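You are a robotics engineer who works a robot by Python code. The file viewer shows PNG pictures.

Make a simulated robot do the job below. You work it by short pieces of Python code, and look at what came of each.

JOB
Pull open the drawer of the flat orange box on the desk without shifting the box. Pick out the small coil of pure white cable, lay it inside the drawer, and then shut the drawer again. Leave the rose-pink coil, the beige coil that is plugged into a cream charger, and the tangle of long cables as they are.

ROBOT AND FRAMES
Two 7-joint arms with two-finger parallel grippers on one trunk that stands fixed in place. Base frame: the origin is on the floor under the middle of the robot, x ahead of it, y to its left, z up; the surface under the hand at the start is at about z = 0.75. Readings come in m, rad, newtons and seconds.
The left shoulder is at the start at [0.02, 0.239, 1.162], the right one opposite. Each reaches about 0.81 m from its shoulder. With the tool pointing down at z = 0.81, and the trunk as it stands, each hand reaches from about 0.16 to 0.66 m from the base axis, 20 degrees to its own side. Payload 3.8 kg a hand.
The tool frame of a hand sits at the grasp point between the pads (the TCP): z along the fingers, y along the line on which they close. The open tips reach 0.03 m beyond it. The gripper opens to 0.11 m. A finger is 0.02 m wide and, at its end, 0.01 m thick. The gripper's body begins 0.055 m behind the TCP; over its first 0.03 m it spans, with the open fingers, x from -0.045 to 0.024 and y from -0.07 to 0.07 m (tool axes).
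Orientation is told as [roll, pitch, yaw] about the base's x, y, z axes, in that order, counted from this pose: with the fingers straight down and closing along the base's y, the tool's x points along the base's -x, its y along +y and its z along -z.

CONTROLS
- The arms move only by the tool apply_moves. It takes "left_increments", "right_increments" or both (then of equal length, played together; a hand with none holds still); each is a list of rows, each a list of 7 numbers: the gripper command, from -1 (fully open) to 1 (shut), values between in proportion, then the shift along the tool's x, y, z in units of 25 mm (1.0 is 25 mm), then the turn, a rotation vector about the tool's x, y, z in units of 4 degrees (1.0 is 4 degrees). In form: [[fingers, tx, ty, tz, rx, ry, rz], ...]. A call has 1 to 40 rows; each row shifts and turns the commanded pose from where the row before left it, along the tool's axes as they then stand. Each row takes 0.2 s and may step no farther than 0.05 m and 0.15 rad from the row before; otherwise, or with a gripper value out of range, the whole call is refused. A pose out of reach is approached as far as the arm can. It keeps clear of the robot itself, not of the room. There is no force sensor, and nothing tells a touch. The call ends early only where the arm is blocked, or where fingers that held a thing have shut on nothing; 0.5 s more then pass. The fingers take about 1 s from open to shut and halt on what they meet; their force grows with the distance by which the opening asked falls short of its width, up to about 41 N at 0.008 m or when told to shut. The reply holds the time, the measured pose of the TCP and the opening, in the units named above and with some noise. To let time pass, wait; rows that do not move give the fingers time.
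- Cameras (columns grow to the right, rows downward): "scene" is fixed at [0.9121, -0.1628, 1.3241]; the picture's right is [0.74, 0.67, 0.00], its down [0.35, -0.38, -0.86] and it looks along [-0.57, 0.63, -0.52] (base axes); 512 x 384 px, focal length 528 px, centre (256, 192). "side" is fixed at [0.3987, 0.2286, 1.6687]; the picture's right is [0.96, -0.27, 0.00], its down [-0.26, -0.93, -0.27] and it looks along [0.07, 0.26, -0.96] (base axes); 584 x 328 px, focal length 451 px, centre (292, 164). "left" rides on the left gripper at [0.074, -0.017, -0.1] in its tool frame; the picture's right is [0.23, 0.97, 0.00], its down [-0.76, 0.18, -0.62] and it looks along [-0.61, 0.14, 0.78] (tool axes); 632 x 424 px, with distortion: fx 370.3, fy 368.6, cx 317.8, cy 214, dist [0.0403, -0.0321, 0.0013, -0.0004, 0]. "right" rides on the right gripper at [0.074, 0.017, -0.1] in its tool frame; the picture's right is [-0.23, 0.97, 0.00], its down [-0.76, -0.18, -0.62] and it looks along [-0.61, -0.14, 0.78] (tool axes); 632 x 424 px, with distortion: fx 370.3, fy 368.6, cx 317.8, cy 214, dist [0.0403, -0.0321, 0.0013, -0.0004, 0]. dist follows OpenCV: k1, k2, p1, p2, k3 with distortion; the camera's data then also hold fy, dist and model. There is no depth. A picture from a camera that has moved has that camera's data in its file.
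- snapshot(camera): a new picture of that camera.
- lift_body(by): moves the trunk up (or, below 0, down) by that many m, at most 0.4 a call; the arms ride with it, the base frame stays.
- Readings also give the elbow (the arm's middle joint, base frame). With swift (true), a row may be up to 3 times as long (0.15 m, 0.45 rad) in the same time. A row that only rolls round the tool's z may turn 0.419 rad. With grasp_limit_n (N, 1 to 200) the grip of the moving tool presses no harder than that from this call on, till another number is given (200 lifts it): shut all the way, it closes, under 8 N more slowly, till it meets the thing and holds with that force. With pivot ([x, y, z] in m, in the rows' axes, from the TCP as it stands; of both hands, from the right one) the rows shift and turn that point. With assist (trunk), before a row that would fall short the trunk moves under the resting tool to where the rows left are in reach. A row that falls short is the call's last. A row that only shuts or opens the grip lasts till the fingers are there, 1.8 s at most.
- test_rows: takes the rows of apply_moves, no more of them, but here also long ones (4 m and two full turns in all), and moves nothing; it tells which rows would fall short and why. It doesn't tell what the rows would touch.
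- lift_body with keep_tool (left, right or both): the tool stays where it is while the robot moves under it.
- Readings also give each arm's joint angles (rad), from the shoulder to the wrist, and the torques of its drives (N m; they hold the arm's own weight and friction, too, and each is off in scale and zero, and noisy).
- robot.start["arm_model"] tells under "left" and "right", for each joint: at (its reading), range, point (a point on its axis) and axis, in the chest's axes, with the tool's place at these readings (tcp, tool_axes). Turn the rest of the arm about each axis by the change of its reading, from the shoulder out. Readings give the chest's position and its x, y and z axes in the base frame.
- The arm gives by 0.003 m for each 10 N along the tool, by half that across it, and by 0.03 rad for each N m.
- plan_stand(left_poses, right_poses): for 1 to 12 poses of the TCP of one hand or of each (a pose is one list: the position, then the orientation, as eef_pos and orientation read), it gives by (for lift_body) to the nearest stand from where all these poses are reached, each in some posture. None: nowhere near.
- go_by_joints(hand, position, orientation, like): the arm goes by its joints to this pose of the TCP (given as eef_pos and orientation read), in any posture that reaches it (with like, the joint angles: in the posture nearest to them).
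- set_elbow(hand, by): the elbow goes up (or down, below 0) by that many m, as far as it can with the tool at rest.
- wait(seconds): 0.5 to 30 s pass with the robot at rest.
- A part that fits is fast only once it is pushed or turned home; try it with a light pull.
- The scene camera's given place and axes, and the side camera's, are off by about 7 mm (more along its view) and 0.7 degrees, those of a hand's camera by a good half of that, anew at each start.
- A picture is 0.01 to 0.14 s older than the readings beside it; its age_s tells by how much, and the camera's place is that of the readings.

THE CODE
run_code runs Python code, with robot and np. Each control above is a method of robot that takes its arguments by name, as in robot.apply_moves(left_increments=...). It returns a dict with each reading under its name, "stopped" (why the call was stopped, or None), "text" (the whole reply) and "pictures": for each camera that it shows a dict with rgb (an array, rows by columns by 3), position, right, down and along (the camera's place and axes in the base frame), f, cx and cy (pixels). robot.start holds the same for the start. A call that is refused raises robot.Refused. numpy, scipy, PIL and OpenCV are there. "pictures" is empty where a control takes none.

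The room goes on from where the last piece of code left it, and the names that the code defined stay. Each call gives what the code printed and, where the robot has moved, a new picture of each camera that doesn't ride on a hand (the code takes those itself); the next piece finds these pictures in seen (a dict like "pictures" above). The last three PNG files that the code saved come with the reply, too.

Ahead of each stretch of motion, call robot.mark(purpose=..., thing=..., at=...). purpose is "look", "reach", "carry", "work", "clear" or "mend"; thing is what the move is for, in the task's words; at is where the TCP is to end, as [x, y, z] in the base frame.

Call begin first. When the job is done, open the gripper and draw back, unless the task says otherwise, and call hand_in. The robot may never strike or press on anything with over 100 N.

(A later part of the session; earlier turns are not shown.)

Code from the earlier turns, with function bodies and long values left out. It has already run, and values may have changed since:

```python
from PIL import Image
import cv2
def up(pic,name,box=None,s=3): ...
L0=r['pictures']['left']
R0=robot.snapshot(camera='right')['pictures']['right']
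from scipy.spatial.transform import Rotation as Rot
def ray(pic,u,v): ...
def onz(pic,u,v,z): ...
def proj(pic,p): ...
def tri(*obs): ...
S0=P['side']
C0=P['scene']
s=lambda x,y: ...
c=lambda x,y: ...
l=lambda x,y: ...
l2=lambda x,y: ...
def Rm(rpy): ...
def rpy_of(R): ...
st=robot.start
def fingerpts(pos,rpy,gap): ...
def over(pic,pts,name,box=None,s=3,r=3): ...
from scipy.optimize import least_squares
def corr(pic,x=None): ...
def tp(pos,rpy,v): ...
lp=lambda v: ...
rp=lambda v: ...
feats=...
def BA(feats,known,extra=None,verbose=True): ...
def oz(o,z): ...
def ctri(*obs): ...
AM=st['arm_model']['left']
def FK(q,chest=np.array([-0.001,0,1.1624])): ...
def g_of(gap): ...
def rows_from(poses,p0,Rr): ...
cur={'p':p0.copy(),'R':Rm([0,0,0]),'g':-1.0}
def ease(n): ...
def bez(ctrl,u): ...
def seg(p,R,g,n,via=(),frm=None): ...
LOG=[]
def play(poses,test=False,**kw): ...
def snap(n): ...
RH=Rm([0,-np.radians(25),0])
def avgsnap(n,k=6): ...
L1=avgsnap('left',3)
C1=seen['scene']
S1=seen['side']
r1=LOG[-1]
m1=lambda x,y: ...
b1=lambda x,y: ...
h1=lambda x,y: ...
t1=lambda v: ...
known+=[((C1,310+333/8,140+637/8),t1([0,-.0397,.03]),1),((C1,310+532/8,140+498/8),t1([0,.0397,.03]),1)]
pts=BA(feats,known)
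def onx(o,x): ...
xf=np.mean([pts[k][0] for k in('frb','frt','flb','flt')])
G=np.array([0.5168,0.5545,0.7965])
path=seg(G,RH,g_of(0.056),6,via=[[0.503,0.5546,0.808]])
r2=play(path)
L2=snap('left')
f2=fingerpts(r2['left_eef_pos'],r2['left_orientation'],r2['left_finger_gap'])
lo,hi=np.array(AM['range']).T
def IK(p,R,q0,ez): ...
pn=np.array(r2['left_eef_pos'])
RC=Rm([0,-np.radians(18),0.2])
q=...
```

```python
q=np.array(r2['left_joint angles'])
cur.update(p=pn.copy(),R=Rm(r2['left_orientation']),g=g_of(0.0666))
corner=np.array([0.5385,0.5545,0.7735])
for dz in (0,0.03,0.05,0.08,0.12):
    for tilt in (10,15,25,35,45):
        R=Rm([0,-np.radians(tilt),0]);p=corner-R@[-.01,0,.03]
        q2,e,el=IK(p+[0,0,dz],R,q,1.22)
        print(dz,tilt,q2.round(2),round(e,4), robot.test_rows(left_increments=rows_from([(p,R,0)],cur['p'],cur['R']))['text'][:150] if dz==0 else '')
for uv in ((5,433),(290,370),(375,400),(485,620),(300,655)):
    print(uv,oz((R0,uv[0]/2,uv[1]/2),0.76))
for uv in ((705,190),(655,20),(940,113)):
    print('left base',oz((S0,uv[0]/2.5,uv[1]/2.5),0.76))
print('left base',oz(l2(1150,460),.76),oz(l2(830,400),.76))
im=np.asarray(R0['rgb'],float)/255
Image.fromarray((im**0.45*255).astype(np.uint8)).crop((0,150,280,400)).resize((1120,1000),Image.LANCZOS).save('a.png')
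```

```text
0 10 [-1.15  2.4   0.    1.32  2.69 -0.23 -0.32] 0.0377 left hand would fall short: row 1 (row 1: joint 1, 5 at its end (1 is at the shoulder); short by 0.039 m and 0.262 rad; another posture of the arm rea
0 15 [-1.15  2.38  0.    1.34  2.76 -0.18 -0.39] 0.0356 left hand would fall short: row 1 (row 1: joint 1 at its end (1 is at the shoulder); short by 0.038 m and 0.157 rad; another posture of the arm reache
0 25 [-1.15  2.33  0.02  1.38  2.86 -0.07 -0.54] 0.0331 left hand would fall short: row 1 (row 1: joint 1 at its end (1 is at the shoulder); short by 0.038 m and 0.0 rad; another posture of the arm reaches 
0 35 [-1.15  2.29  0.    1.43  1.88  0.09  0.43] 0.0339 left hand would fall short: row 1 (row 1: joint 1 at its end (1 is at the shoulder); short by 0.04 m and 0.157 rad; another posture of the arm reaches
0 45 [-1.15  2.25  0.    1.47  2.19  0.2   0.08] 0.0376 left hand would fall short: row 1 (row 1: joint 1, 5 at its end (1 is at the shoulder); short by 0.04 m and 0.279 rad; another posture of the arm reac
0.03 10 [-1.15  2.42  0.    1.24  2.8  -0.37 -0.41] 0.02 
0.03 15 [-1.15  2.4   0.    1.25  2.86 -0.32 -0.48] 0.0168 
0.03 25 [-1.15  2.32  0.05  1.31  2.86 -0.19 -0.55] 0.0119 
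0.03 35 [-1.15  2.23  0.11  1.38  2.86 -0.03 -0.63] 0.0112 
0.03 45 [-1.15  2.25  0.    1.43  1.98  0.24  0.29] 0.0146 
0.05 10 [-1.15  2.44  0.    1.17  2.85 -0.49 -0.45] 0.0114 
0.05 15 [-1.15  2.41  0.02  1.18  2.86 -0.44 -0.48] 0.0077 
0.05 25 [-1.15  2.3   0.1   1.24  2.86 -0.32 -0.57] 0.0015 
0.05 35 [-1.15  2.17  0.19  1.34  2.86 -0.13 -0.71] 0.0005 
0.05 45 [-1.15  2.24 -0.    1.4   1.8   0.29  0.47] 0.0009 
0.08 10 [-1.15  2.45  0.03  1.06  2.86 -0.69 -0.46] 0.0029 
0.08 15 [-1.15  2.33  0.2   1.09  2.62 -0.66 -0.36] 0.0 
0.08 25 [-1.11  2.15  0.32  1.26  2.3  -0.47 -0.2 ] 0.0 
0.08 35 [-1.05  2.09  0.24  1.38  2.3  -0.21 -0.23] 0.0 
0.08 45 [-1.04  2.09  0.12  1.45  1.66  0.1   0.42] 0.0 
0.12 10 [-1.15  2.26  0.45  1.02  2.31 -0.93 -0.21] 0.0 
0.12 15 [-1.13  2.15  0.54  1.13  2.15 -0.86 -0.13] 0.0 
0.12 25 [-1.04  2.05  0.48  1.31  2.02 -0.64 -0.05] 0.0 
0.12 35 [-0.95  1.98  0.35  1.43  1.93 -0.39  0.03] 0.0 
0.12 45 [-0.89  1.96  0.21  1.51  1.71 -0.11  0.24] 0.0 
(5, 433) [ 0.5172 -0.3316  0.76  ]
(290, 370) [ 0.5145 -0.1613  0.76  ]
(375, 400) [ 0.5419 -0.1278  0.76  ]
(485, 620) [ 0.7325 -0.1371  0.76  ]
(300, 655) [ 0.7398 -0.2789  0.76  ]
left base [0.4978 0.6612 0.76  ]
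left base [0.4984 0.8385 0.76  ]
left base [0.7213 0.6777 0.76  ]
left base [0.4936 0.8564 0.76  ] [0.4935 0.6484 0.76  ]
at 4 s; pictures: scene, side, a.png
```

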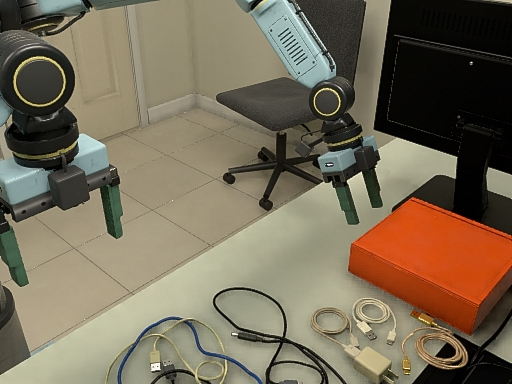

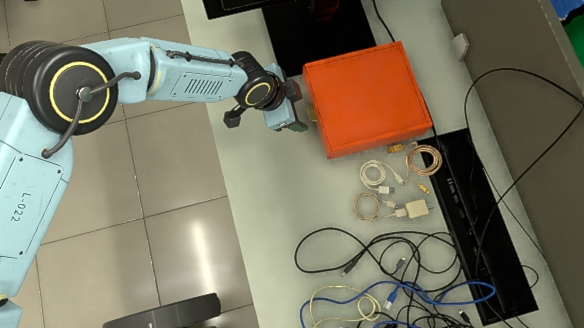

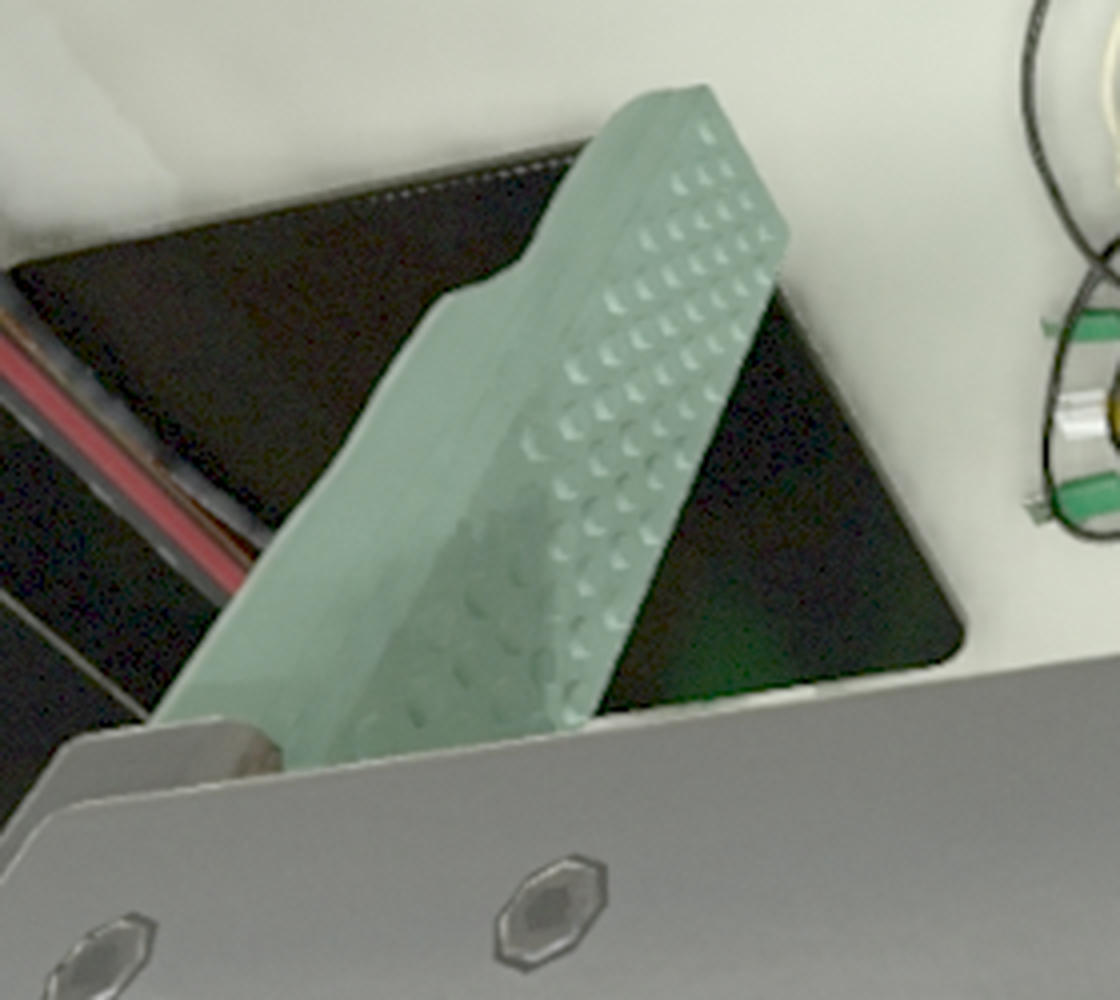

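```python
def tst(poses): return robot.test_rows(left_increments=rows_from(poses,cur['p'],cur['R']))['text']
def last(path): return dict(p=path[-1][0],R=path[-1][1],g=path[-1][2])
coilp=np.array([.615,.397,.785])
for d in (0.08,0.10,0.12,0.14,0.16,0.18):
    for dirn in ([-.93,0,.38],[-.75,-.2,.63]):
        B=pn+d*np.array(dirn)
        a=seg(B,RH,cur['g'],7);b=seg(G,RH,g_of(.056),12,frm=last(a))
        print(d,dirn,tst(a+b)[:140])
```

```text
0.08 [-0.93, 0, 0.38] left hand would fall short: row 15, 16, 17, 18 (row 15: joint 1, 5 at its end (1 is at the shoulder); short by 0.008 m and 0.0 rad; another 
0.08 [-0.75, -0.2, 0.63] left hand would fall short: row 15, 16, 17, 18 (row 15: joint 1 at its end (1 is at the shoulder); short by 0.005 m and 0.0 rad; another pos
0.1 [-0.93, 0, 0.38] left hand would fall short: row 15, 16, 17, 18 (row 15: joint 1 at its end (1 is at the shoulder); short by 0.004 m and 0.0 rad; another pos
0.1 [-0.75, -0.2, 0.63] left hand would fall short: row 16, 17, 18 (row 16: joint 1, 5 at its end (1 is at the shoulder); short by 0.014 m and 0.0 rad; another post
0.12 [-0.93, 0, 0.38] left hand would fall short: row 16, 17, 18 (row 16: joint 1, 5 at its end (1 is at the shoulder); short by 0.014 m and 0.0 rad; another post
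0.12 [-0.75, -0.2, 0.63] left hand would fall short: row 16, 17, 18, 19 (row 16: joint 1, 5 at its end (1 is at the shoulder); short by 0.01 m and 0.0 rad; another p
0.14 [-0.93, 0, 0.38] left hand would fall short: row 16, 17, 18, 19 (row 16: joint 1, 5 at its end (1 is at the shoulder); short by 0.011 m and 0.0 rad; another 
0.14 [-0.75, -0.2, 0.63] left hand would fall short: row 16, 17, 18, 19 (row 16: joint 1, 5 at its end (1 is at the shoulder); short by 0.007 m and 0.0 rad; another 
0.16 [-0.93, 0, 0.38] left hand would fall short: row 16, 17, 18, 19 (row 16: joint 1, 5 at its end (1 is at the shoulder); short by 0.008 m and 0.0 rad; another 
0.16 [-0.75, -0.2, 0.63] left hand would fall short: row 16, 17, 18, 19 (row 16: joint 1 at its end (1 is at the shoulder); short by 0.005 m and 0.0 rad; another pos
0.18 [-0.93, 0, 0.38] left hand would fall short: row 16, 17, 18, 19 (row 16: joint 1 at its end (1 is at the shoulder); short by 0.007 m and 0.0 rad; another pos
0.18 [-0.75, -0.2, 0.63] left hand would fall short: row 17, 18, 19 (row 17: joint 1, 5 at its end (1 is at the shoulder); short by 0.019 m and 0.0 rad; another post
at 4 s; pictures: scene, side
```

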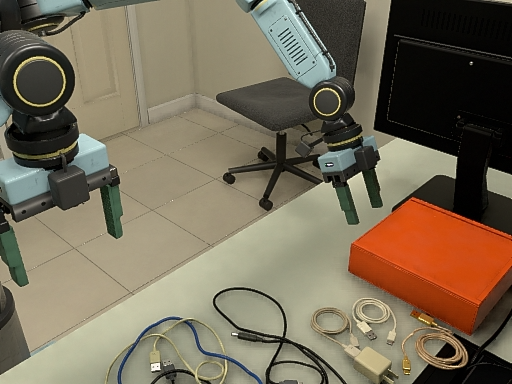

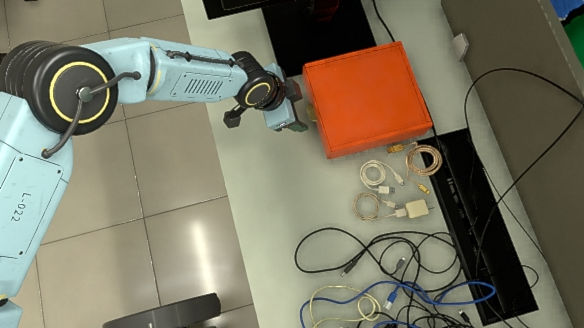

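```python
qn=np.array(r2['left_joint angles'])
tool=np.array([[x,y,z] for x in(-.01,.01) for y in(-.045,.045) for z in(.03,)]+[[x,y,z] for x in(-.045,.024) for y in(-.07,.07) for z in(-.055,-.1)]+[[.095,-.017,-.1],[.074,-.017,-.08]])
def boxd(P_,lo_,hi_): return np.linalg.norm(np.maximum(0,np.maximum(np.array(lo_)-P_,P_-np.array(hi_))),axis=1).min()
def sim(qa,qb,pr=False):
    out=[]
    for u in np.linspace(0,1,21):
        a,B,js=FK(qa+(qb-qa)*u);P_=a+tool@B.T
        out.append([*a,boxd(P_,[.525,.45,.75],[.76,.65,.812]),P_[:,2].min()-.752,min(boxd(P_,[.37,.765,.85],[.85,.83,1.25]),boxd(np.array(js[4:6]),[.37,.765,.85],[.85,.83,1.25])-.045),np.degrees(Rot.from_matrix(B.T@RH).magnitude())])
    out=np.array(out)
    if pr: print(out[::2])
    return 'minbox %.3f desk %.3f mon %.3f maxrot %.0f len %.3f'%(out[:,3].min(),out[:,4].min(),out[:,5].min(),out[:,6].max(),np.linalg.norm(np.diff(out[:,:3],axis=0),axis=1).sum())
qg=np.array([1.0,0.9,-1.2,1.3,1.2,-0.8,0.7])
sols={}
for ez in (1.16,1.13,1.10,1.07,1.04,1.01,0.98):
    qb,e,el=IK(np.array([0.485,0.555,0.845]),RH,qg,ez);sols[ez]=qb
    print(ez,qb.round(2),round(e,4),el,sim(qn,qb))
sim(qn,sols[1.07],True);sim(qn,sols[1.01],True)
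for B in ([0.40,0.53,0.88],[0.37,0.53,0.88],[0.35,0.55,0.88],[0.36,0.52,0.93]):
    qa,e,el=IK(np.array(B),RH,qn,1.18);print('B',B,qa.round(2),round(e,4),el)
    for ez in (1.13,1.07,1.01): print('   ',ez,sim(qa,sols[ez]))
```

```text
1.16 [ 1.7   1.26 -2.23  1.36  1.71 -0.62  0.07] 0.0 [0.1424 0.5381 1.1599] minbox 0.011 desk -0.008 mon 0.000 maxrot 25 len 0.636
1.13 [ 1.32  1.3  -1.71  1.36  1.55 -0.75  0.08] 0.0 [0.128  0.5419 1.1299] minbox 0.011 desk 0.023 mon 0.000 maxrot 20 len 0.549
1.1 [ 0.91  1.29 -1.17  1.36  1.42 -0.87  0.07] 0.0 [0.1176 0.5407 1.1   ] minbox 0.011 desk 0.041 mon 0.000 maxrot 15 len 0.461
1.07 [ 0.62  1.22 -0.75  1.36  1.3  -0.98  0.04] 0.0 [0.111  0.5351 1.07  ] minbox 0.011 desk 0.047 mon 0.008 maxrot 11 len 0.400
1.04 [ 0.45  1.13 -0.45  1.36  1.18 -1.1  -0.01] 0.0 [0.108 0.525 1.04 ] minbox 0.011 desk 0.047 mon 0.020 maxrot 8 len 0.366
1.01 [ 0.37  1.02 -0.22  1.36  1.06 -1.21 -0.07] 0.0 [0.1091 0.5098 1.01  ] minbox 0.011 desk 0.047 mon 0.026 maxrot 5 len 0.351
0.98 [ 0.34  0.89 -0.02  1.36  0.91 -1.33 -0.15] 0.0 [0.1155 0.4882 0.9801] minbox 0.011 desk 0.047 mon 0.029 maxrot 3 len 0.347
[[ 0.492   0.5558  0.8304  0.0112  0.0469  0.139   0.1477]
 [ 0.4712  0.6058  0.868   0.0436  0.083   0.0911  3.3409]
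 [ 0.4439  0.6445  0.8912  0.0773  0.1055  0.0532  6.1564]
 [ 0.4158  0.6708  0.8999  0.1029  0.1142  0.0264  8.3251]
 [ 0.3925  0.6845  0.8958  0.1193  0.1107  0.0114  9.8115]
 [ 0.3782  0.6856  0.8825  0.1263  0.0985  0.0083 10.5537]
 [ 0.3759  0.6753  0.8648  0.1235  0.0808  0.0167 10.4696]
 [ 0.3868  0.6551  0.8476  0.1109  0.0627  0.0355  9.4655]
 [ 0.41    0.627   0.836   0.0886  0.0506  0.0634  7.4444]
 [ 0.4438  0.5929  0.834   0.0571  0.0491  0.0986  4.3154]
 [ 0.485   0.555   0.845   0.0208  0.0616  0.14    0.0001]]
[[0.492  0.5558 0.8304 0.0112 0.0469 0.139  0.1477]
 [0.4722 0.5975 0.8638 0.0412 0.0796 0.0985 1.5454]
 [0.4475 0.6302 0.8843 0.0723 0.0997 0.0661 2.8239]
 [0.4226 0.653  0.8922 0.096  0.1077 0.0429 3.8139]
 [0.4019 0.6656 0.8892 0.1116 0.1051 0.0294 4.5385]
 [0.3891 0.6679 0.8782 0.1186 0.0947 0.0259 4.974 ]
 [0.3866 0.6606 0.8631 0.1167 0.0791 0.0321 5.058 ]
 [0.3957 0.6445 0.8481 0.1055 0.0636 0.0476 4.7019]
 [0.4163 0.6207 0.8376 0.085  0.0528 0.0713 3.8055]
 [0.4469 0.5904 0.8354 0.0554 0.051  0.1023 2.2686]
 [0.485  0.555  0.845  0.0208 0.0616 0.14   0.0001]]
B [0.4, 0.53, 0.88] [-0.17  1.67 -0.26  1.8   1.42 -0.71  0.31] 0.0 [0.051  0.5604 1.1801]
    1.13 minbox 0.021 desk 0.039 mon 0.130 maxrot 7 len 0.141
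    1.07 minbox 0.021 desk 0.061 mon 0.122 maxrot 4 len 0.121
    1.01 minbox 0.021 desk 0.062 mon 0.124 maxrot 4 len 0.118
B [0.37, 0.53, 0.88] [ 0.68  1.69 -1.11  1.89  1.38 -0.71  0.32] 0.0 [0.0213 0.562  1.1803]
    1.13 minbox 0.021 desk 0.054 mon 0.140 maxrot 3 len 0.131
    1.07 minbox 0.021 desk 0.062 mon 0.140 maxrot 3 len 0.127
    1.01 minbox 0.021 desk 0.062 mon 0.140 maxrot 9 len 0.166
B [0.35, 0.55, 0.88] [ 0.99  1.74 -1.43  1.88  1.43 -0.7   0.21] 0.0 [-0.0003  0.5614  1.1803]
    1.13 minbox 0.021 desk 0.059 mon 0.136 maxrot 2 len 0.143
    1.07 minbox 0.021 desk 0.062 mon 0.139 maxrot 5 len 0.151
    1.01 minbox 0.021 desk 0.062 mon 0.140 maxrot 12 len 0.207
B [0.36, 0.52, 0.93] [ 1.13  1.75 -1.39  1.99  1.41 -0.89  0.31] 0.0 [-0.0061  0.561   1.1803]
    1.13 minbox 0.021 desk 0.062 mon 0.140 maxrot 2 len 0.156
    1.07 minbox 0.021 desk 0.062 mon 0.140 maxrot 5 len 0.175
    1.01 minbox 0.021 desk 0.062 mon 0.140 maxrot 12 len 0.234
at 4 s; pictures: none, as the robot has not moved
```

```python
def go(path,**kw):
    t=tst(path)
    if t.strip()!='every row is in reach':
        print('NOT MOVED:',t); return None
    r=play(path,**kw)
    if 'out of reach' in r['text'] or r['stopped']:
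        print(r['text']); cur.update(p=np.array(r['left_eef_pos']),R=Rm(r['left_orientation']))
    return r
B=np.array([0.405,0.525,0.875])
robot.mark(purpose='mend',thing='arm posture: shoulder joint at its limit before the drawer pull',at=B.tolist())
r=go(seg(B,RH,cur['g'],6))
qn=np.array(r['left_joint angles'])
for ez in (1.10,1.07,1.04,1.01,0.98): print(ez,sim(qn,sols[ez]))
sim(qn,sols[1.01],True)
for ez in (1.04,1.0,0.97):
  for nm,p_,R_ in(('G',G,RH),('open',G-[.12,0,0],RH),('coil',coilp,RC)):
        q2,e,el=IK(p_,R_,sols[1.01],ez);print(ez,nm,q2.round(2),round(e,4),el)
```

```text
stopped None t 5.2 pos [0.4032, 0.526, 0.8742] cmd [0.405 0.525 0.875] ori [-0.001, -0.437, 0.003] [ 0.     -0.4363 -0.    ] gap 0.0666
 q [-0.656, 2.241, -0.326, 1.803, 2.36, -0.08, -0.159] tau [6.36, 13.14, 2.17, -1.33, 0.0, 0.37, -0.11] elbow [0.1584, 0.4992, 1.296] chest [-0.0007, 0.0007, 1.1617] []
1.1 minbox 0.021 desk 0.049 mon 0.061 maxrot 10 len 0.288
1.07 minbox 0.021 desk 0.058 mon 0.081 maxrot 5 len 0.224
1.04 minbox 0.021 desk 0.062 mon 0.095 maxrot 4 len 0.184
1.01 minbox 0.021 desk 0.062 mon 0.103 maxrot 6 len 0.160
0.98 minbox 0.021 desk 0.062 mon 0.105 maxrot 9 len 0.151
[[0.4015 0.5253 0.8762 0.1097 0.0928 0.1697 0.141 ]
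 [0.4037 0.539  0.886  0.1103 0.1018 0.1539 2.2417]
 [0.4052 0.5524 0.8917 0.1107 0.1073 0.1394 3.9149]
 [0.4068 0.565  0.8933 0.1095 0.109  0.1266 5.0491]
 [0.4097 0.5756 0.891  0.1056 0.1069 0.1157 5.6592]
 [0.4146 0.5836 0.8853 0.0986 0.1016 0.1079 5.7682]
 [0.4222 0.588  0.8771 0.0883 0.0937 0.1034 5.4059]
 [0.433  0.588  0.8676 0.0749 0.0844 0.1039 4.6075]
 [0.4472 0.5828 0.8581 0.0588 0.0749 0.1103 3.4122]
 [0.4647 0.5719 0.85   0.0405 0.0667 0.1223 1.8621]
 [0.485  0.555  0.845  0.0208 0.0616 0.14   0.0001]]
1.04 G [ 0.71  1.05 -0.82  1.11  1.27 -0.93 -0.08] 0.0 [0.1497 0.5085 1.04  ]
1.04 open [-0.18  1.2  -0.03  1.6   1.17 -0.93  0.05] 0.0 [0.0265 0.5384 1.04  ]
1.04 coil [ 1.08  0.62 -1.2   0.83  1.11 -1.06  0.41] 0.0 [0.2684 0.4049 1.0399]
1.0 G [ 0.53  0.92 -0.4   1.11  1.05 -1.09 -0.16] 0.0 [0.1466 0.4881 1.    ]
1.0 open [-0.17  1.04  0.11  1.6   1.06 -1.08 -0.04] 0.0 [0.0212 0.5188 1.    ]
1.0 coil [ 0.9   0.51 -0.65  0.83  0.71 -1.22  0.27] 0.0 [0.2604 0.3808 1.    ]
0.97 G [ 0.48  0.78 -0.11  1.11  0.84 -1.22 -0.26] 0.0 [0.1519 0.4627 0.97  ]
0.97 open [-0.13  0.92  0.21  1.6   0.98 -1.19 -0.11] 0.0 [0.0226 0.4991 0.97  ]
0.97 coil [ 0.81  0.28 -0.02  0.83  0.19 -1.34  0.02] 0.0 [0.2642 0.3269 0.9702]
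at 5 s; pictures: scene, side
```

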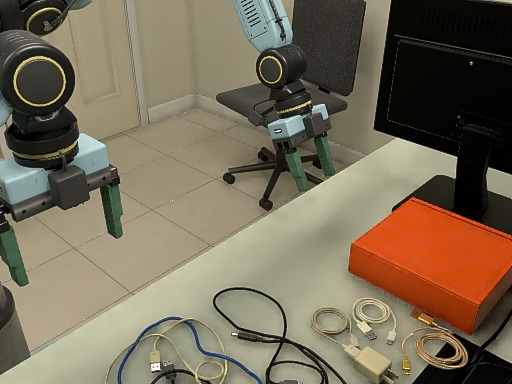

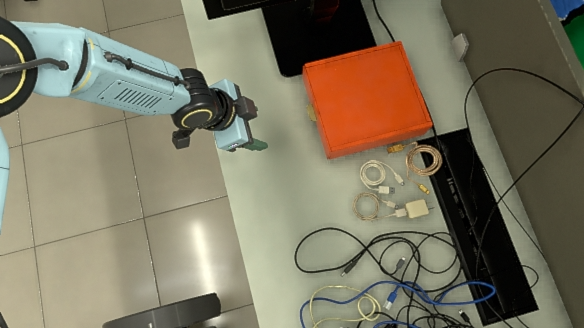

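```python
pre=np.array([0.478,0.555,0.850])
ql,e,el=IK(pre,RH,sols[1.01],1.01)
robot.mark(purpose='reach',thing='pull of the drawer of the orange box',at=G.tolist())
r=robot.go_by_joints(hand='left',position=pre.tolist(),orientation=rpy_of(RH).tolist(),like=ql.tolist())
print(r['text']);LOG.append(r)
cur.update(p=pre.copy(),R=RH)
a=seg(G,RH,g_of(.056),7,via=[[0.503,0.5546,0.808]]);b=seg(G-[.12,0,0],RH,1,12,frm=last(a))
c_=seg(G+[-.12,0,.08],RH,0,5,frm=last(b));d=seg(coilp,RC,0,12,via=[[.6,.4,.9]],frm=last(c_))
print(tst(a+b+c_+d))
```

```text
time: 8.0
left_eef_pos: [0.4768, 0.5556, 0.85]
left_orientation: [-0.001, -0.433, 0.0]
left_finger_gap: 0.0666
left_joint angles: [0.328, 1.03, -0.171, 1.401, 1.058, -1.232, -0.061]
left_joint torques: [5.78, 18.21, 4.69, 2.75, -0.06, 0.61, 0.02]
left_elbow: [0.1029, 0.5134, 1.007]
right_eef_pos: [0.4183, 0.044, 0.9828]
right_orientation: [0.001, -0.001, 0.0]
right_finger_gap: 0.1099
right_joint angles: [1.45, 0.099, -1.388, 1.525, -1.7, 1.735, -1.737]
right_joint torques: [16.99, -1.02, 6.51, 1.4, 0.06, 0.07, -0.19]
right_elbow: [0.341, -0.2411, 1.1306]
trunk travel left (down, up): [-0.259, 0.311]
chest position: [-0.0002, 0.0008, 1.1602]
chest axes: [[1.0, 0.0, -0.0001], [0.0, 1.0, 0.0], [0.0001, 0.0, 1.0]]
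every row is in reach
at 8 s; pictures: scene, side
```

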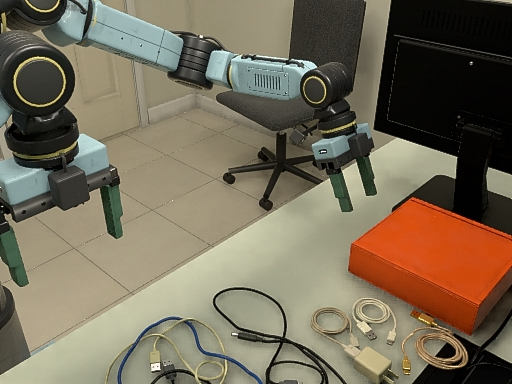

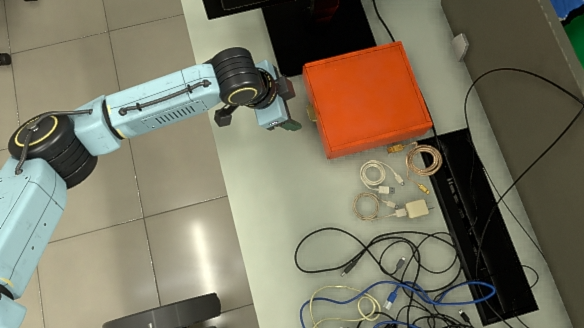

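```python
L3=snap('left');r3=LOG[-1]
r4=go(seg(G,RH,g_of(.056),7,via=[[0.503,0.5546,0.808]]))
L4=snap('left')
f2=fingerpts(r4['left_eef_pos'],r4['left_orientation'],r4['left_finger_gap']);print(np.array(f2))
hp=[pts[k] for k in('frb','frt','flb','flt')]+[[0.5423,0.5338,0.778],[0.5423,0.5758,0.7785],[0.525,0.5531,0.7817]]
over(corr(L4),f2+hp,'a.png',None,2.4)
over(corr(L3),hp+[pts['usb'],pts['goldtip'],pts['wc']],'b.png',None,2.4)
```

```text
stopped None t 9.7 pos [0.5172, 0.5532, 0.7966] cmd [0.5168 0.5545 0.7965] ori [-0.002, -0.434, 0.0] [ 0.     -0.4363  0.    ] gap 0.0565
 q [0.506, 0.866, -0.281, 1.11, 0.97, -1.145, -0.197] tau [7.79, 15.81, 3.78, 3.49, -0.11, 0.61, 0.06] elbow [0.1476, 0.4813, 0.9857] chest [-0.0002, 0.0008, 1.1602] []
[[0.5389 0.5249 0.7736]
 [0.5389 0.5149 0.7737]
 [0.5207 0.5249 0.7652]
 [0.5207 0.5149 0.7652]
 [0.5389 0.5814 0.7735]
 [0.5389 0.5914 0.7735]
 [0.5208 0.5814 0.7651]
 [0.5208 0.5914 0.7651]]
at 10 s; pictures: scene, side, a.png, b.png
```

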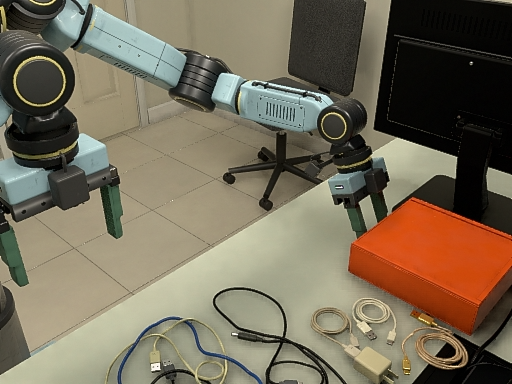

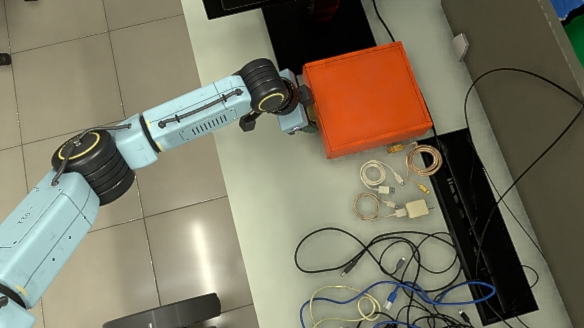

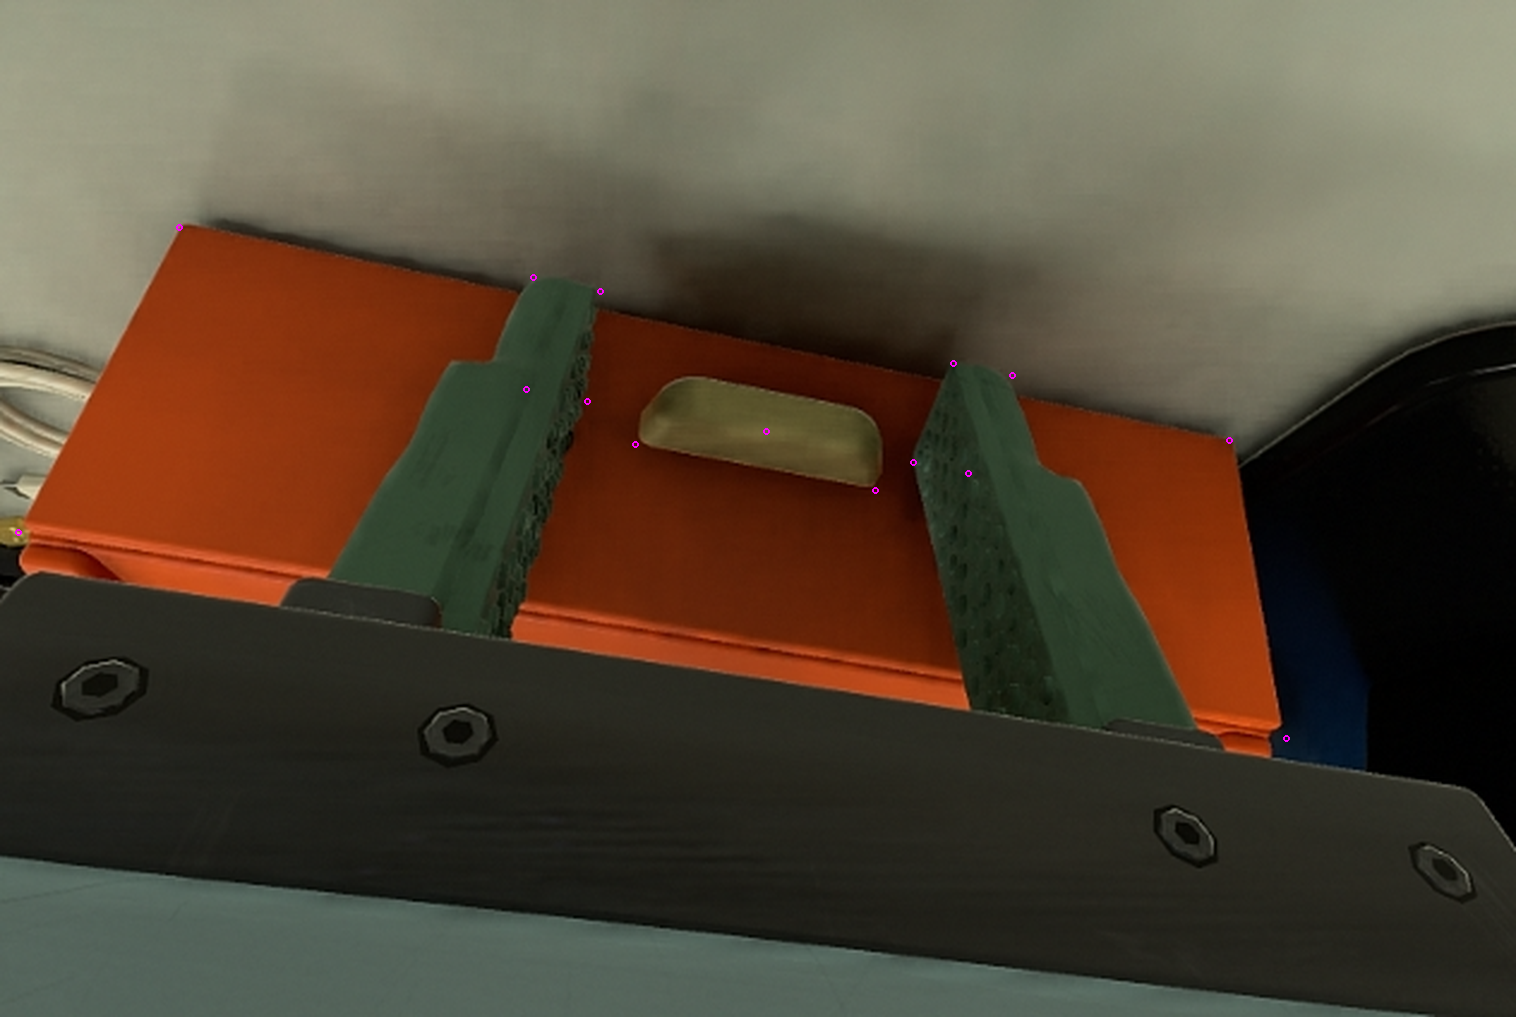

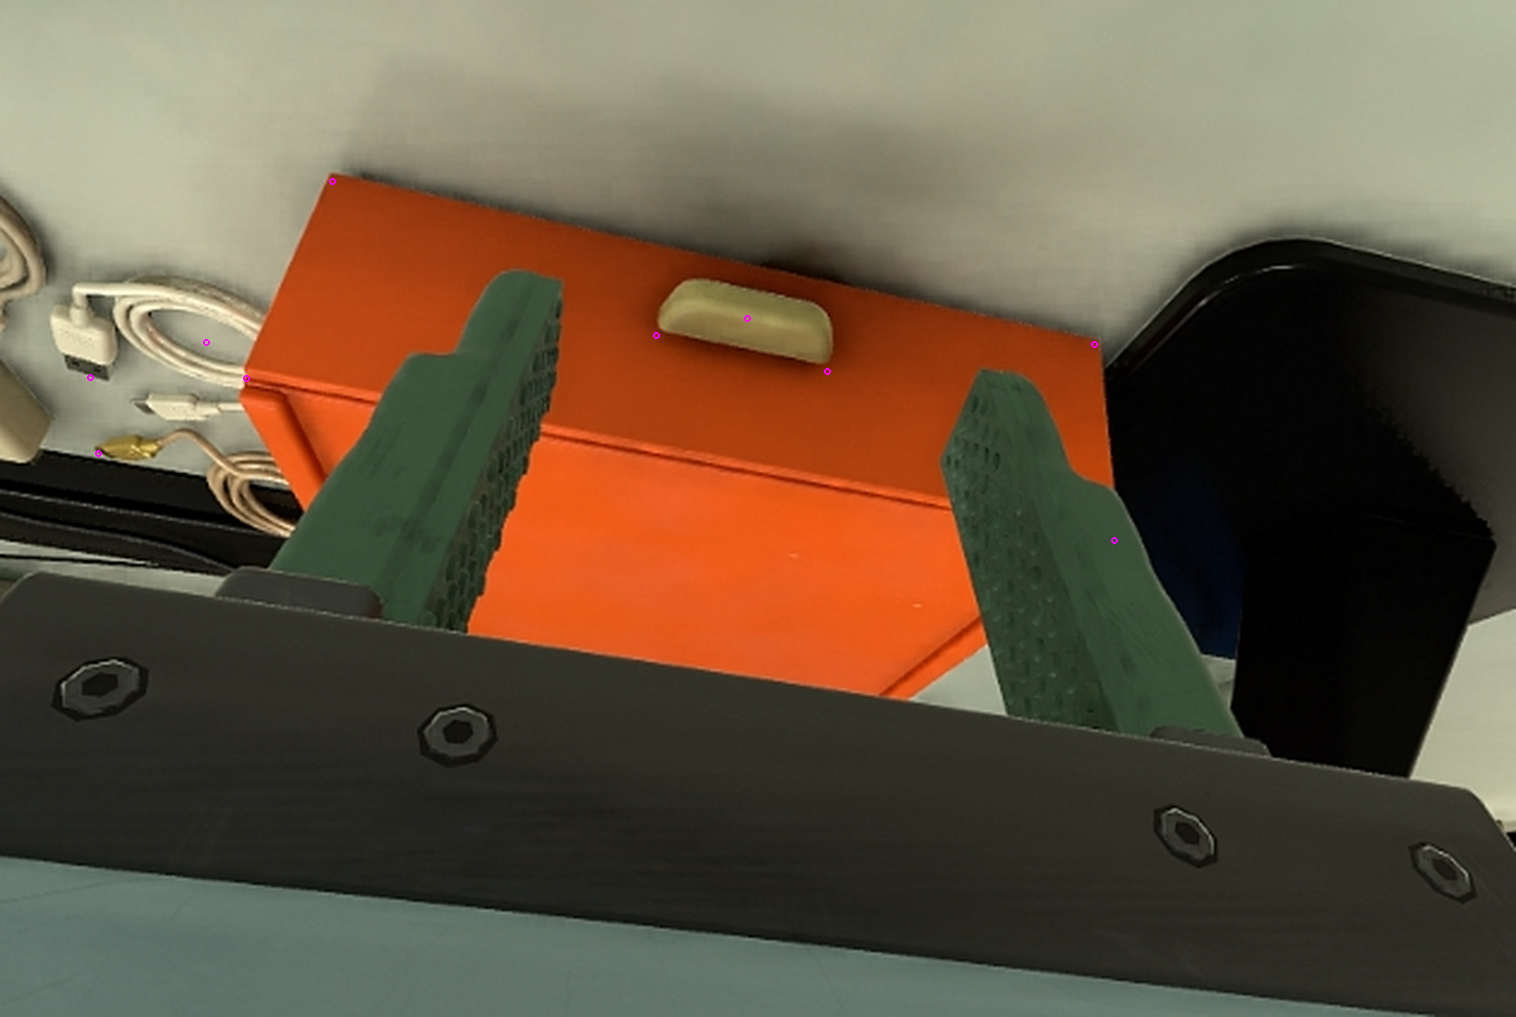

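```python
G2=G+[0,0.0013,0]
r5=go([(G2,RH,g_of(.05)),(G2,RH,1.0)],grasp_limit_n=22)
L5=snap('left');up(L5,'a.png',None,2)
if r5 and 0.03<r5['left_finger_gap']<0.047:
    robot.mark(purpose='work',thing='drawer of the orange box: pull it open',at=(G2-[.115,0,0]).tolist())
    r6=go(seg(G2-[.018,0,0],RH,1.0,5))
    L6=snap('left');up(L6,'b.png',None,2)
    S6=snap('side');over(corr(S6),[pts[k] for k in('frt','flt','brt','brb','frb')],'c.png',(250,20,470,240),5)
```

```text
stopped None t 10.8 pos [0.5166, 0.5549, 0.7965] cmd [0.5168 0.5558 0.7965] ori [-0.002, -0.434, 0.0] [ 0.     -0.4363  0.    ] gap 0.0418
 q [0.508, 0.867, -0.279, 1.105, 0.974, -1.145, -0.202] tau [7.48, 16.14, 3.79, 3.38, 0.0, 0.6, 0.03] elbow [0.1461, 0.4809, 0.9868] chest [-0.0004, 0.0008, 1.1602] []
stopped stopped in row 5 (left hand): the held thing left the tool; the commanded pose is now the measured one t 12.0 pos [0.4995, 0.5568, 0.7968] cmd [0.4988 0.5558 0.7965] ori [0.0, -0.435, -0.003] [ 0.     -0.4363  0.    ] gap 0.0205
 q [0.421, 0.911, -0.248, 1.197, 0.995, -1.141, -0.166] tau [6.86, 16.45, 4.22, 3.43, 0.09, 0.56, -0.09] elbow [0.1312, 0.4893, 0.9895] chest [-0.0003, 0.0008, 1.1602] []
time: 12.0
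left_eef_pos: [0.4995, 0.5568, 0.7968]
left_orientation: [0.0, -0.435, -0.003]
left_finger_gap: 0.0205
left_joint angles: [0.421, 0.911, -0.248, 1.197, 0.995, -1.141, -0.166]
left_joint torques: [6.86, 16.45, 4.22, 3.43, 0.09, 0.56, -0.09]
left_elbow: [0.1312, 0.4893, 0.9895]
right_eef_pos: [0.4182, 0.044, 0.983]
right_orientation: [0.001, -0.001, 0.0]
right_finger_gap: 0.1099
right_joint angles: [1.45, 0.099, -1.388, 1.525, -1.7, 1.735, -1.737]
right_joint torques: [16.63, -0.91, 6.19, 1.37, -0.02, 0.05, -0.17]
right_elbow: [0.341, -0.2411, 1.1306]
left joints allow a turn about the tool's z of: [2.967, -4.538]
trunk travel left (down, up): [-0.258, 0.312]
chest position: [-0.0003, 0.0008, 1.1602]
chest axes: [[1.0, 0.0, 0.0], [0.0, 1.0, 0.0], [0.0, 0.0, 1.0]]
stopped in row 5 (left hand): the held thing left the tool; the commanded pose is now the measured one
at 13 s; pictures: scene, side, a.png, b.png, c.png
```

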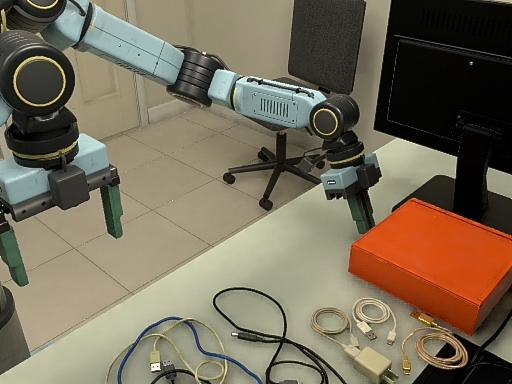

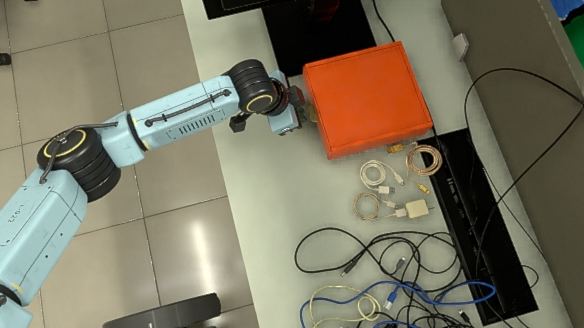

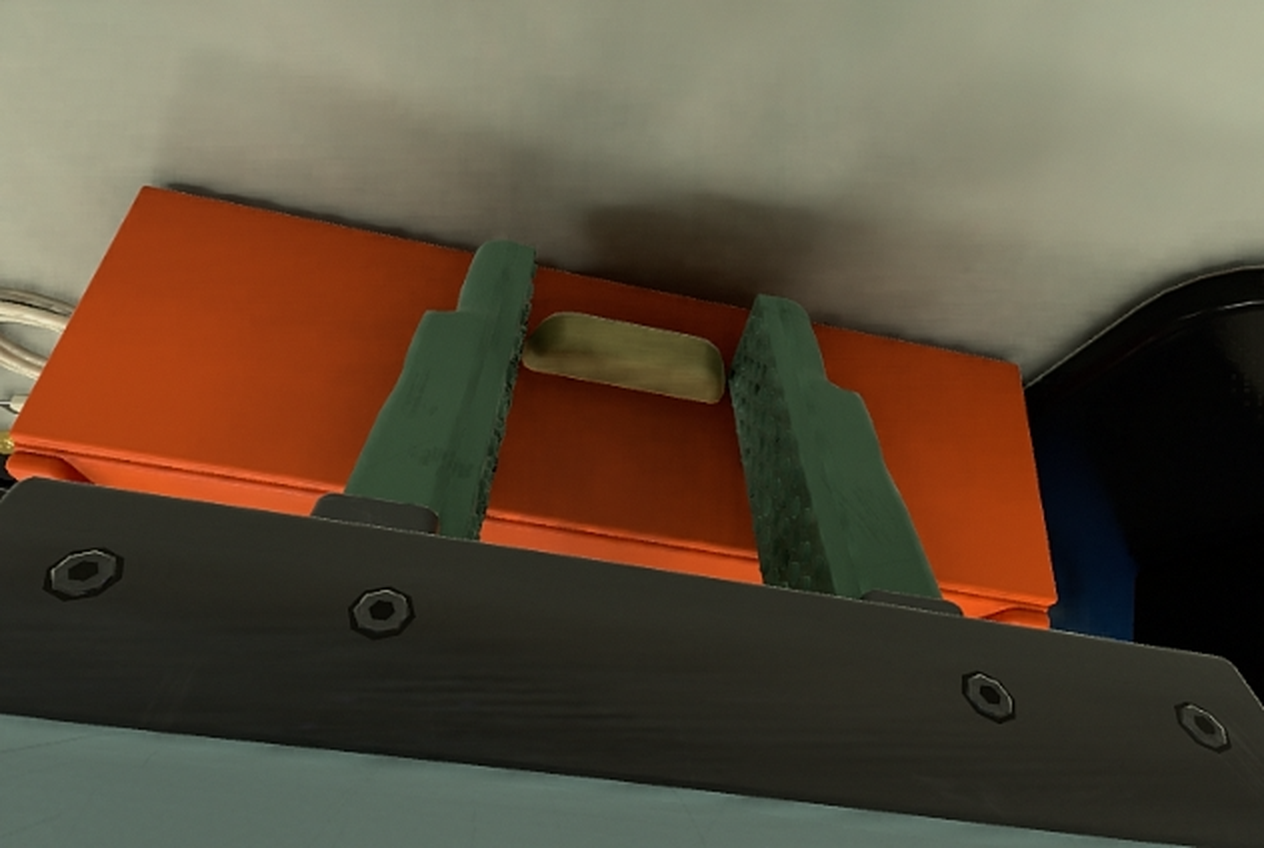

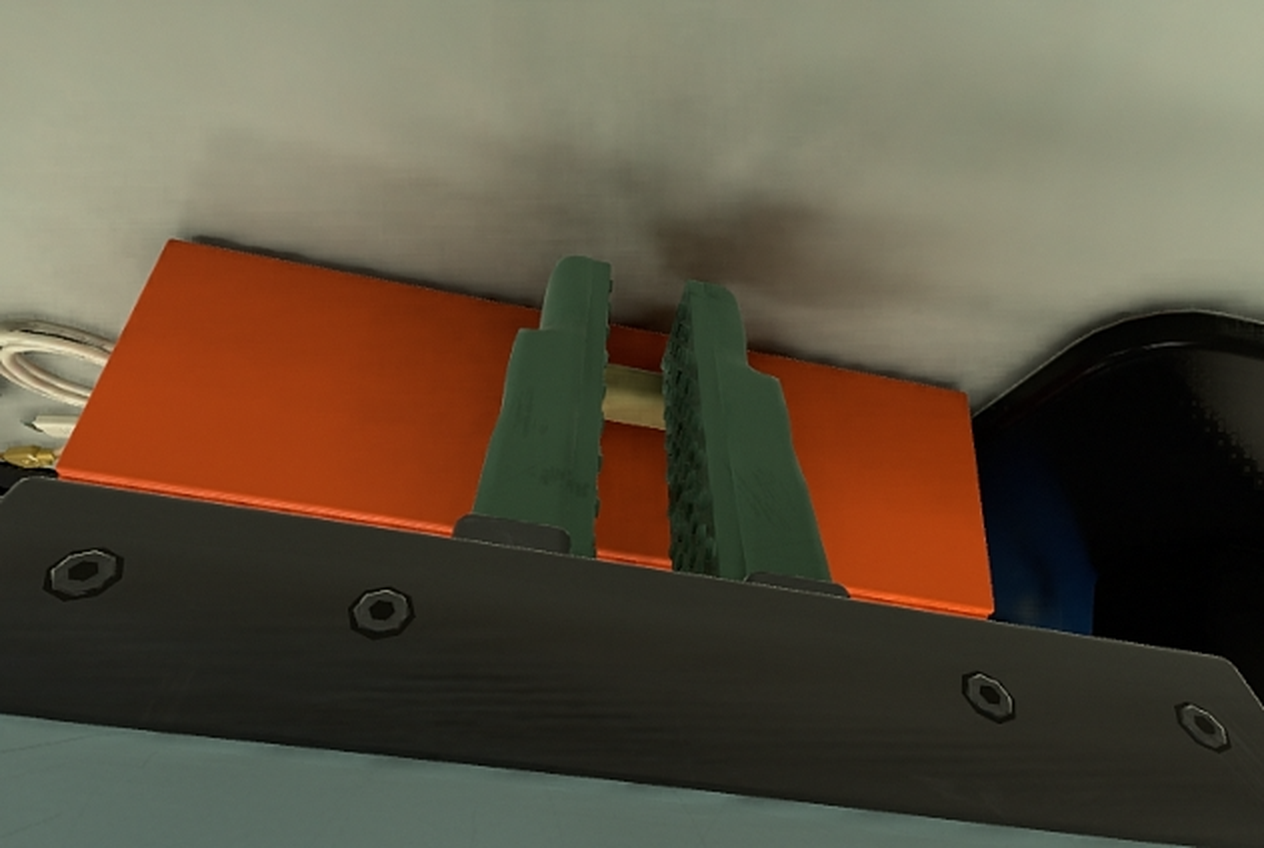

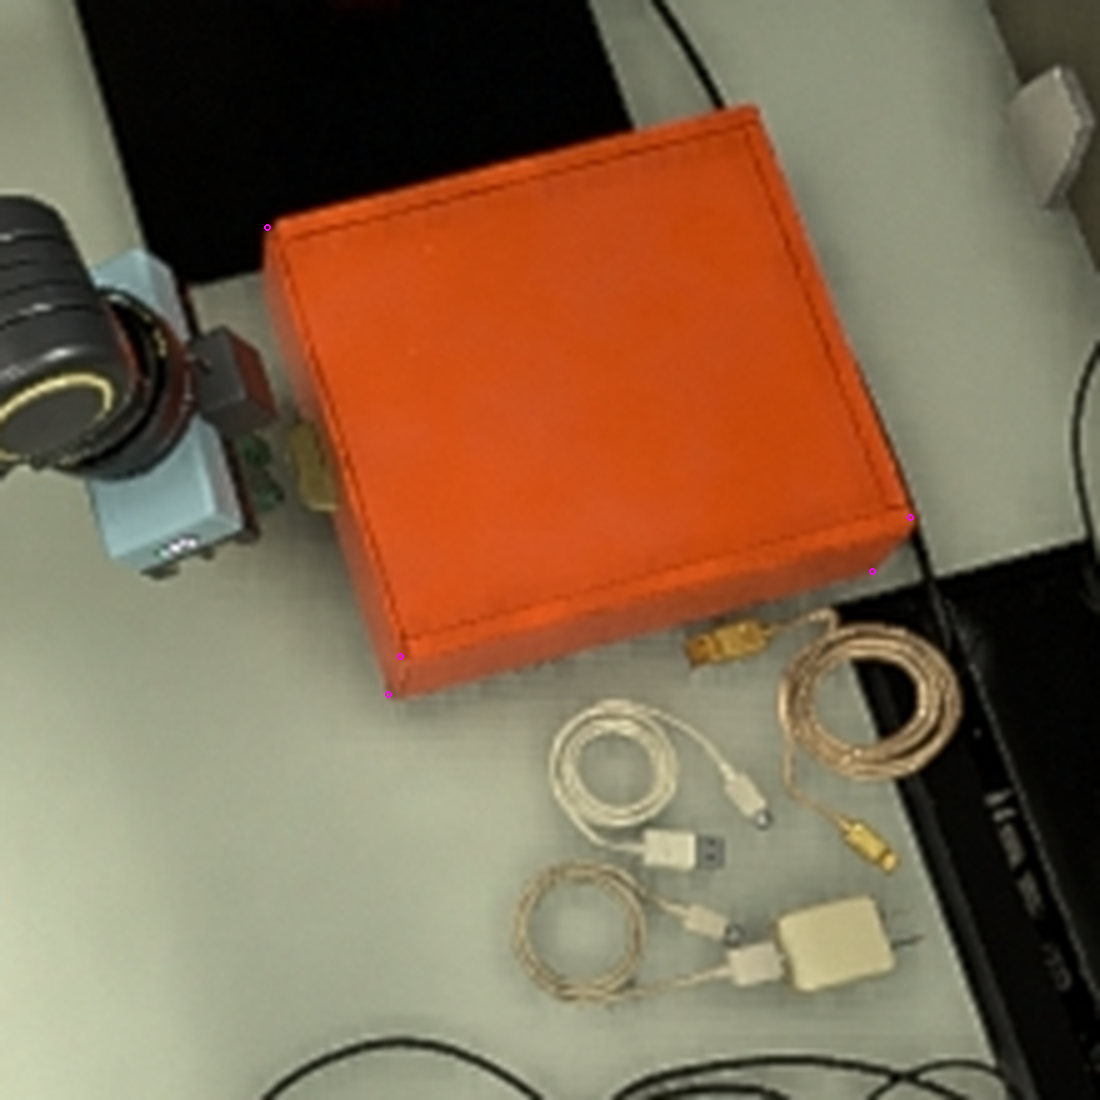

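```python
S7=snap('side');C7=snap('scene');L7=snap('left')
def gray(p): 
    a=np.asarray(p['rgb'],np.float32); return cv2.GaussianBlur(a.mean(2),(0,0),0.7)
def shift(pa,pb,u,v,w=10):
    A=gray(pa);B_=gray(pb);u=int(u);v=int(v)
    T=A[v-w:v+w,u-w:u+w];M=np.array([[1,0,u-w],[0,1,v-w]],np.float32)
    try:
        cc,M=cv2.findTransformECC(T,B_,M,cv2.MOTION_TRANSLATION,(3,100,1e-5),None,1); return np.round([M[0,2]-(u-w),M[1,2]-(v-w),cc],2)
    except Exception as e: return None
for nm,uv in dict(fl=(305,66),bl=(400,43),br=(430,124),fr=(329,154),handle=(312,113),coil=(373,174)).items(): print('side',nm,shift(S0,S7,*uv))
for nm,uv in dict(fr=(352,245),frb=(350,270),fl=(412,199),br=(478,305),brb=(470,333)).items(): print('scene',nm,shift(C0,C7,*uv))
def tile(items,name):
    ims=[]
    for pic,box,sc in items:
        a=np.asarray(pic['rgb'],float)/255
        im=Image.fromarray((a**0.7*255).astype(np.uint8)).crop(box);ims.append(im.resize((int(im.width*sc),int(im.height*sc)),Image.BICUBIC))
    W=sum(i.width for i in ims);H=max(i.height for i in ims);o=Image.new('RGB',(W,H));x=0
    for i in ims:o.paste(i,(x,0));x+=i.width
    o.save(name)
tile([(S0,(298,94,328,130),20),(S1,(298,94,328,130),20)],'a.png')
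tile([(L5,(235,105,415,235),8)],'b.png')
tile([(L0,(300,205,355,240),22)],'c.png')
```

```text
side fl [0.02 0.34 1.  ]
side bl [ 0.03 -0.02  1.  ]
side br [0.07 0.18 0.99]
side fr [0.49 0.6  0.97]
side handle None
side coil [0.01 0.03 0.99]
scene fr [-0.02  1.34  0.88]
scene frb [0.31 0.4  0.99]
scene fl [-0.22  0.1   0.98]
scene br [0.62 0.35 0.99]
scene brb [0.63 0.39 0.99]
at 13 s; pictures: a.png, b.png, c.png
```

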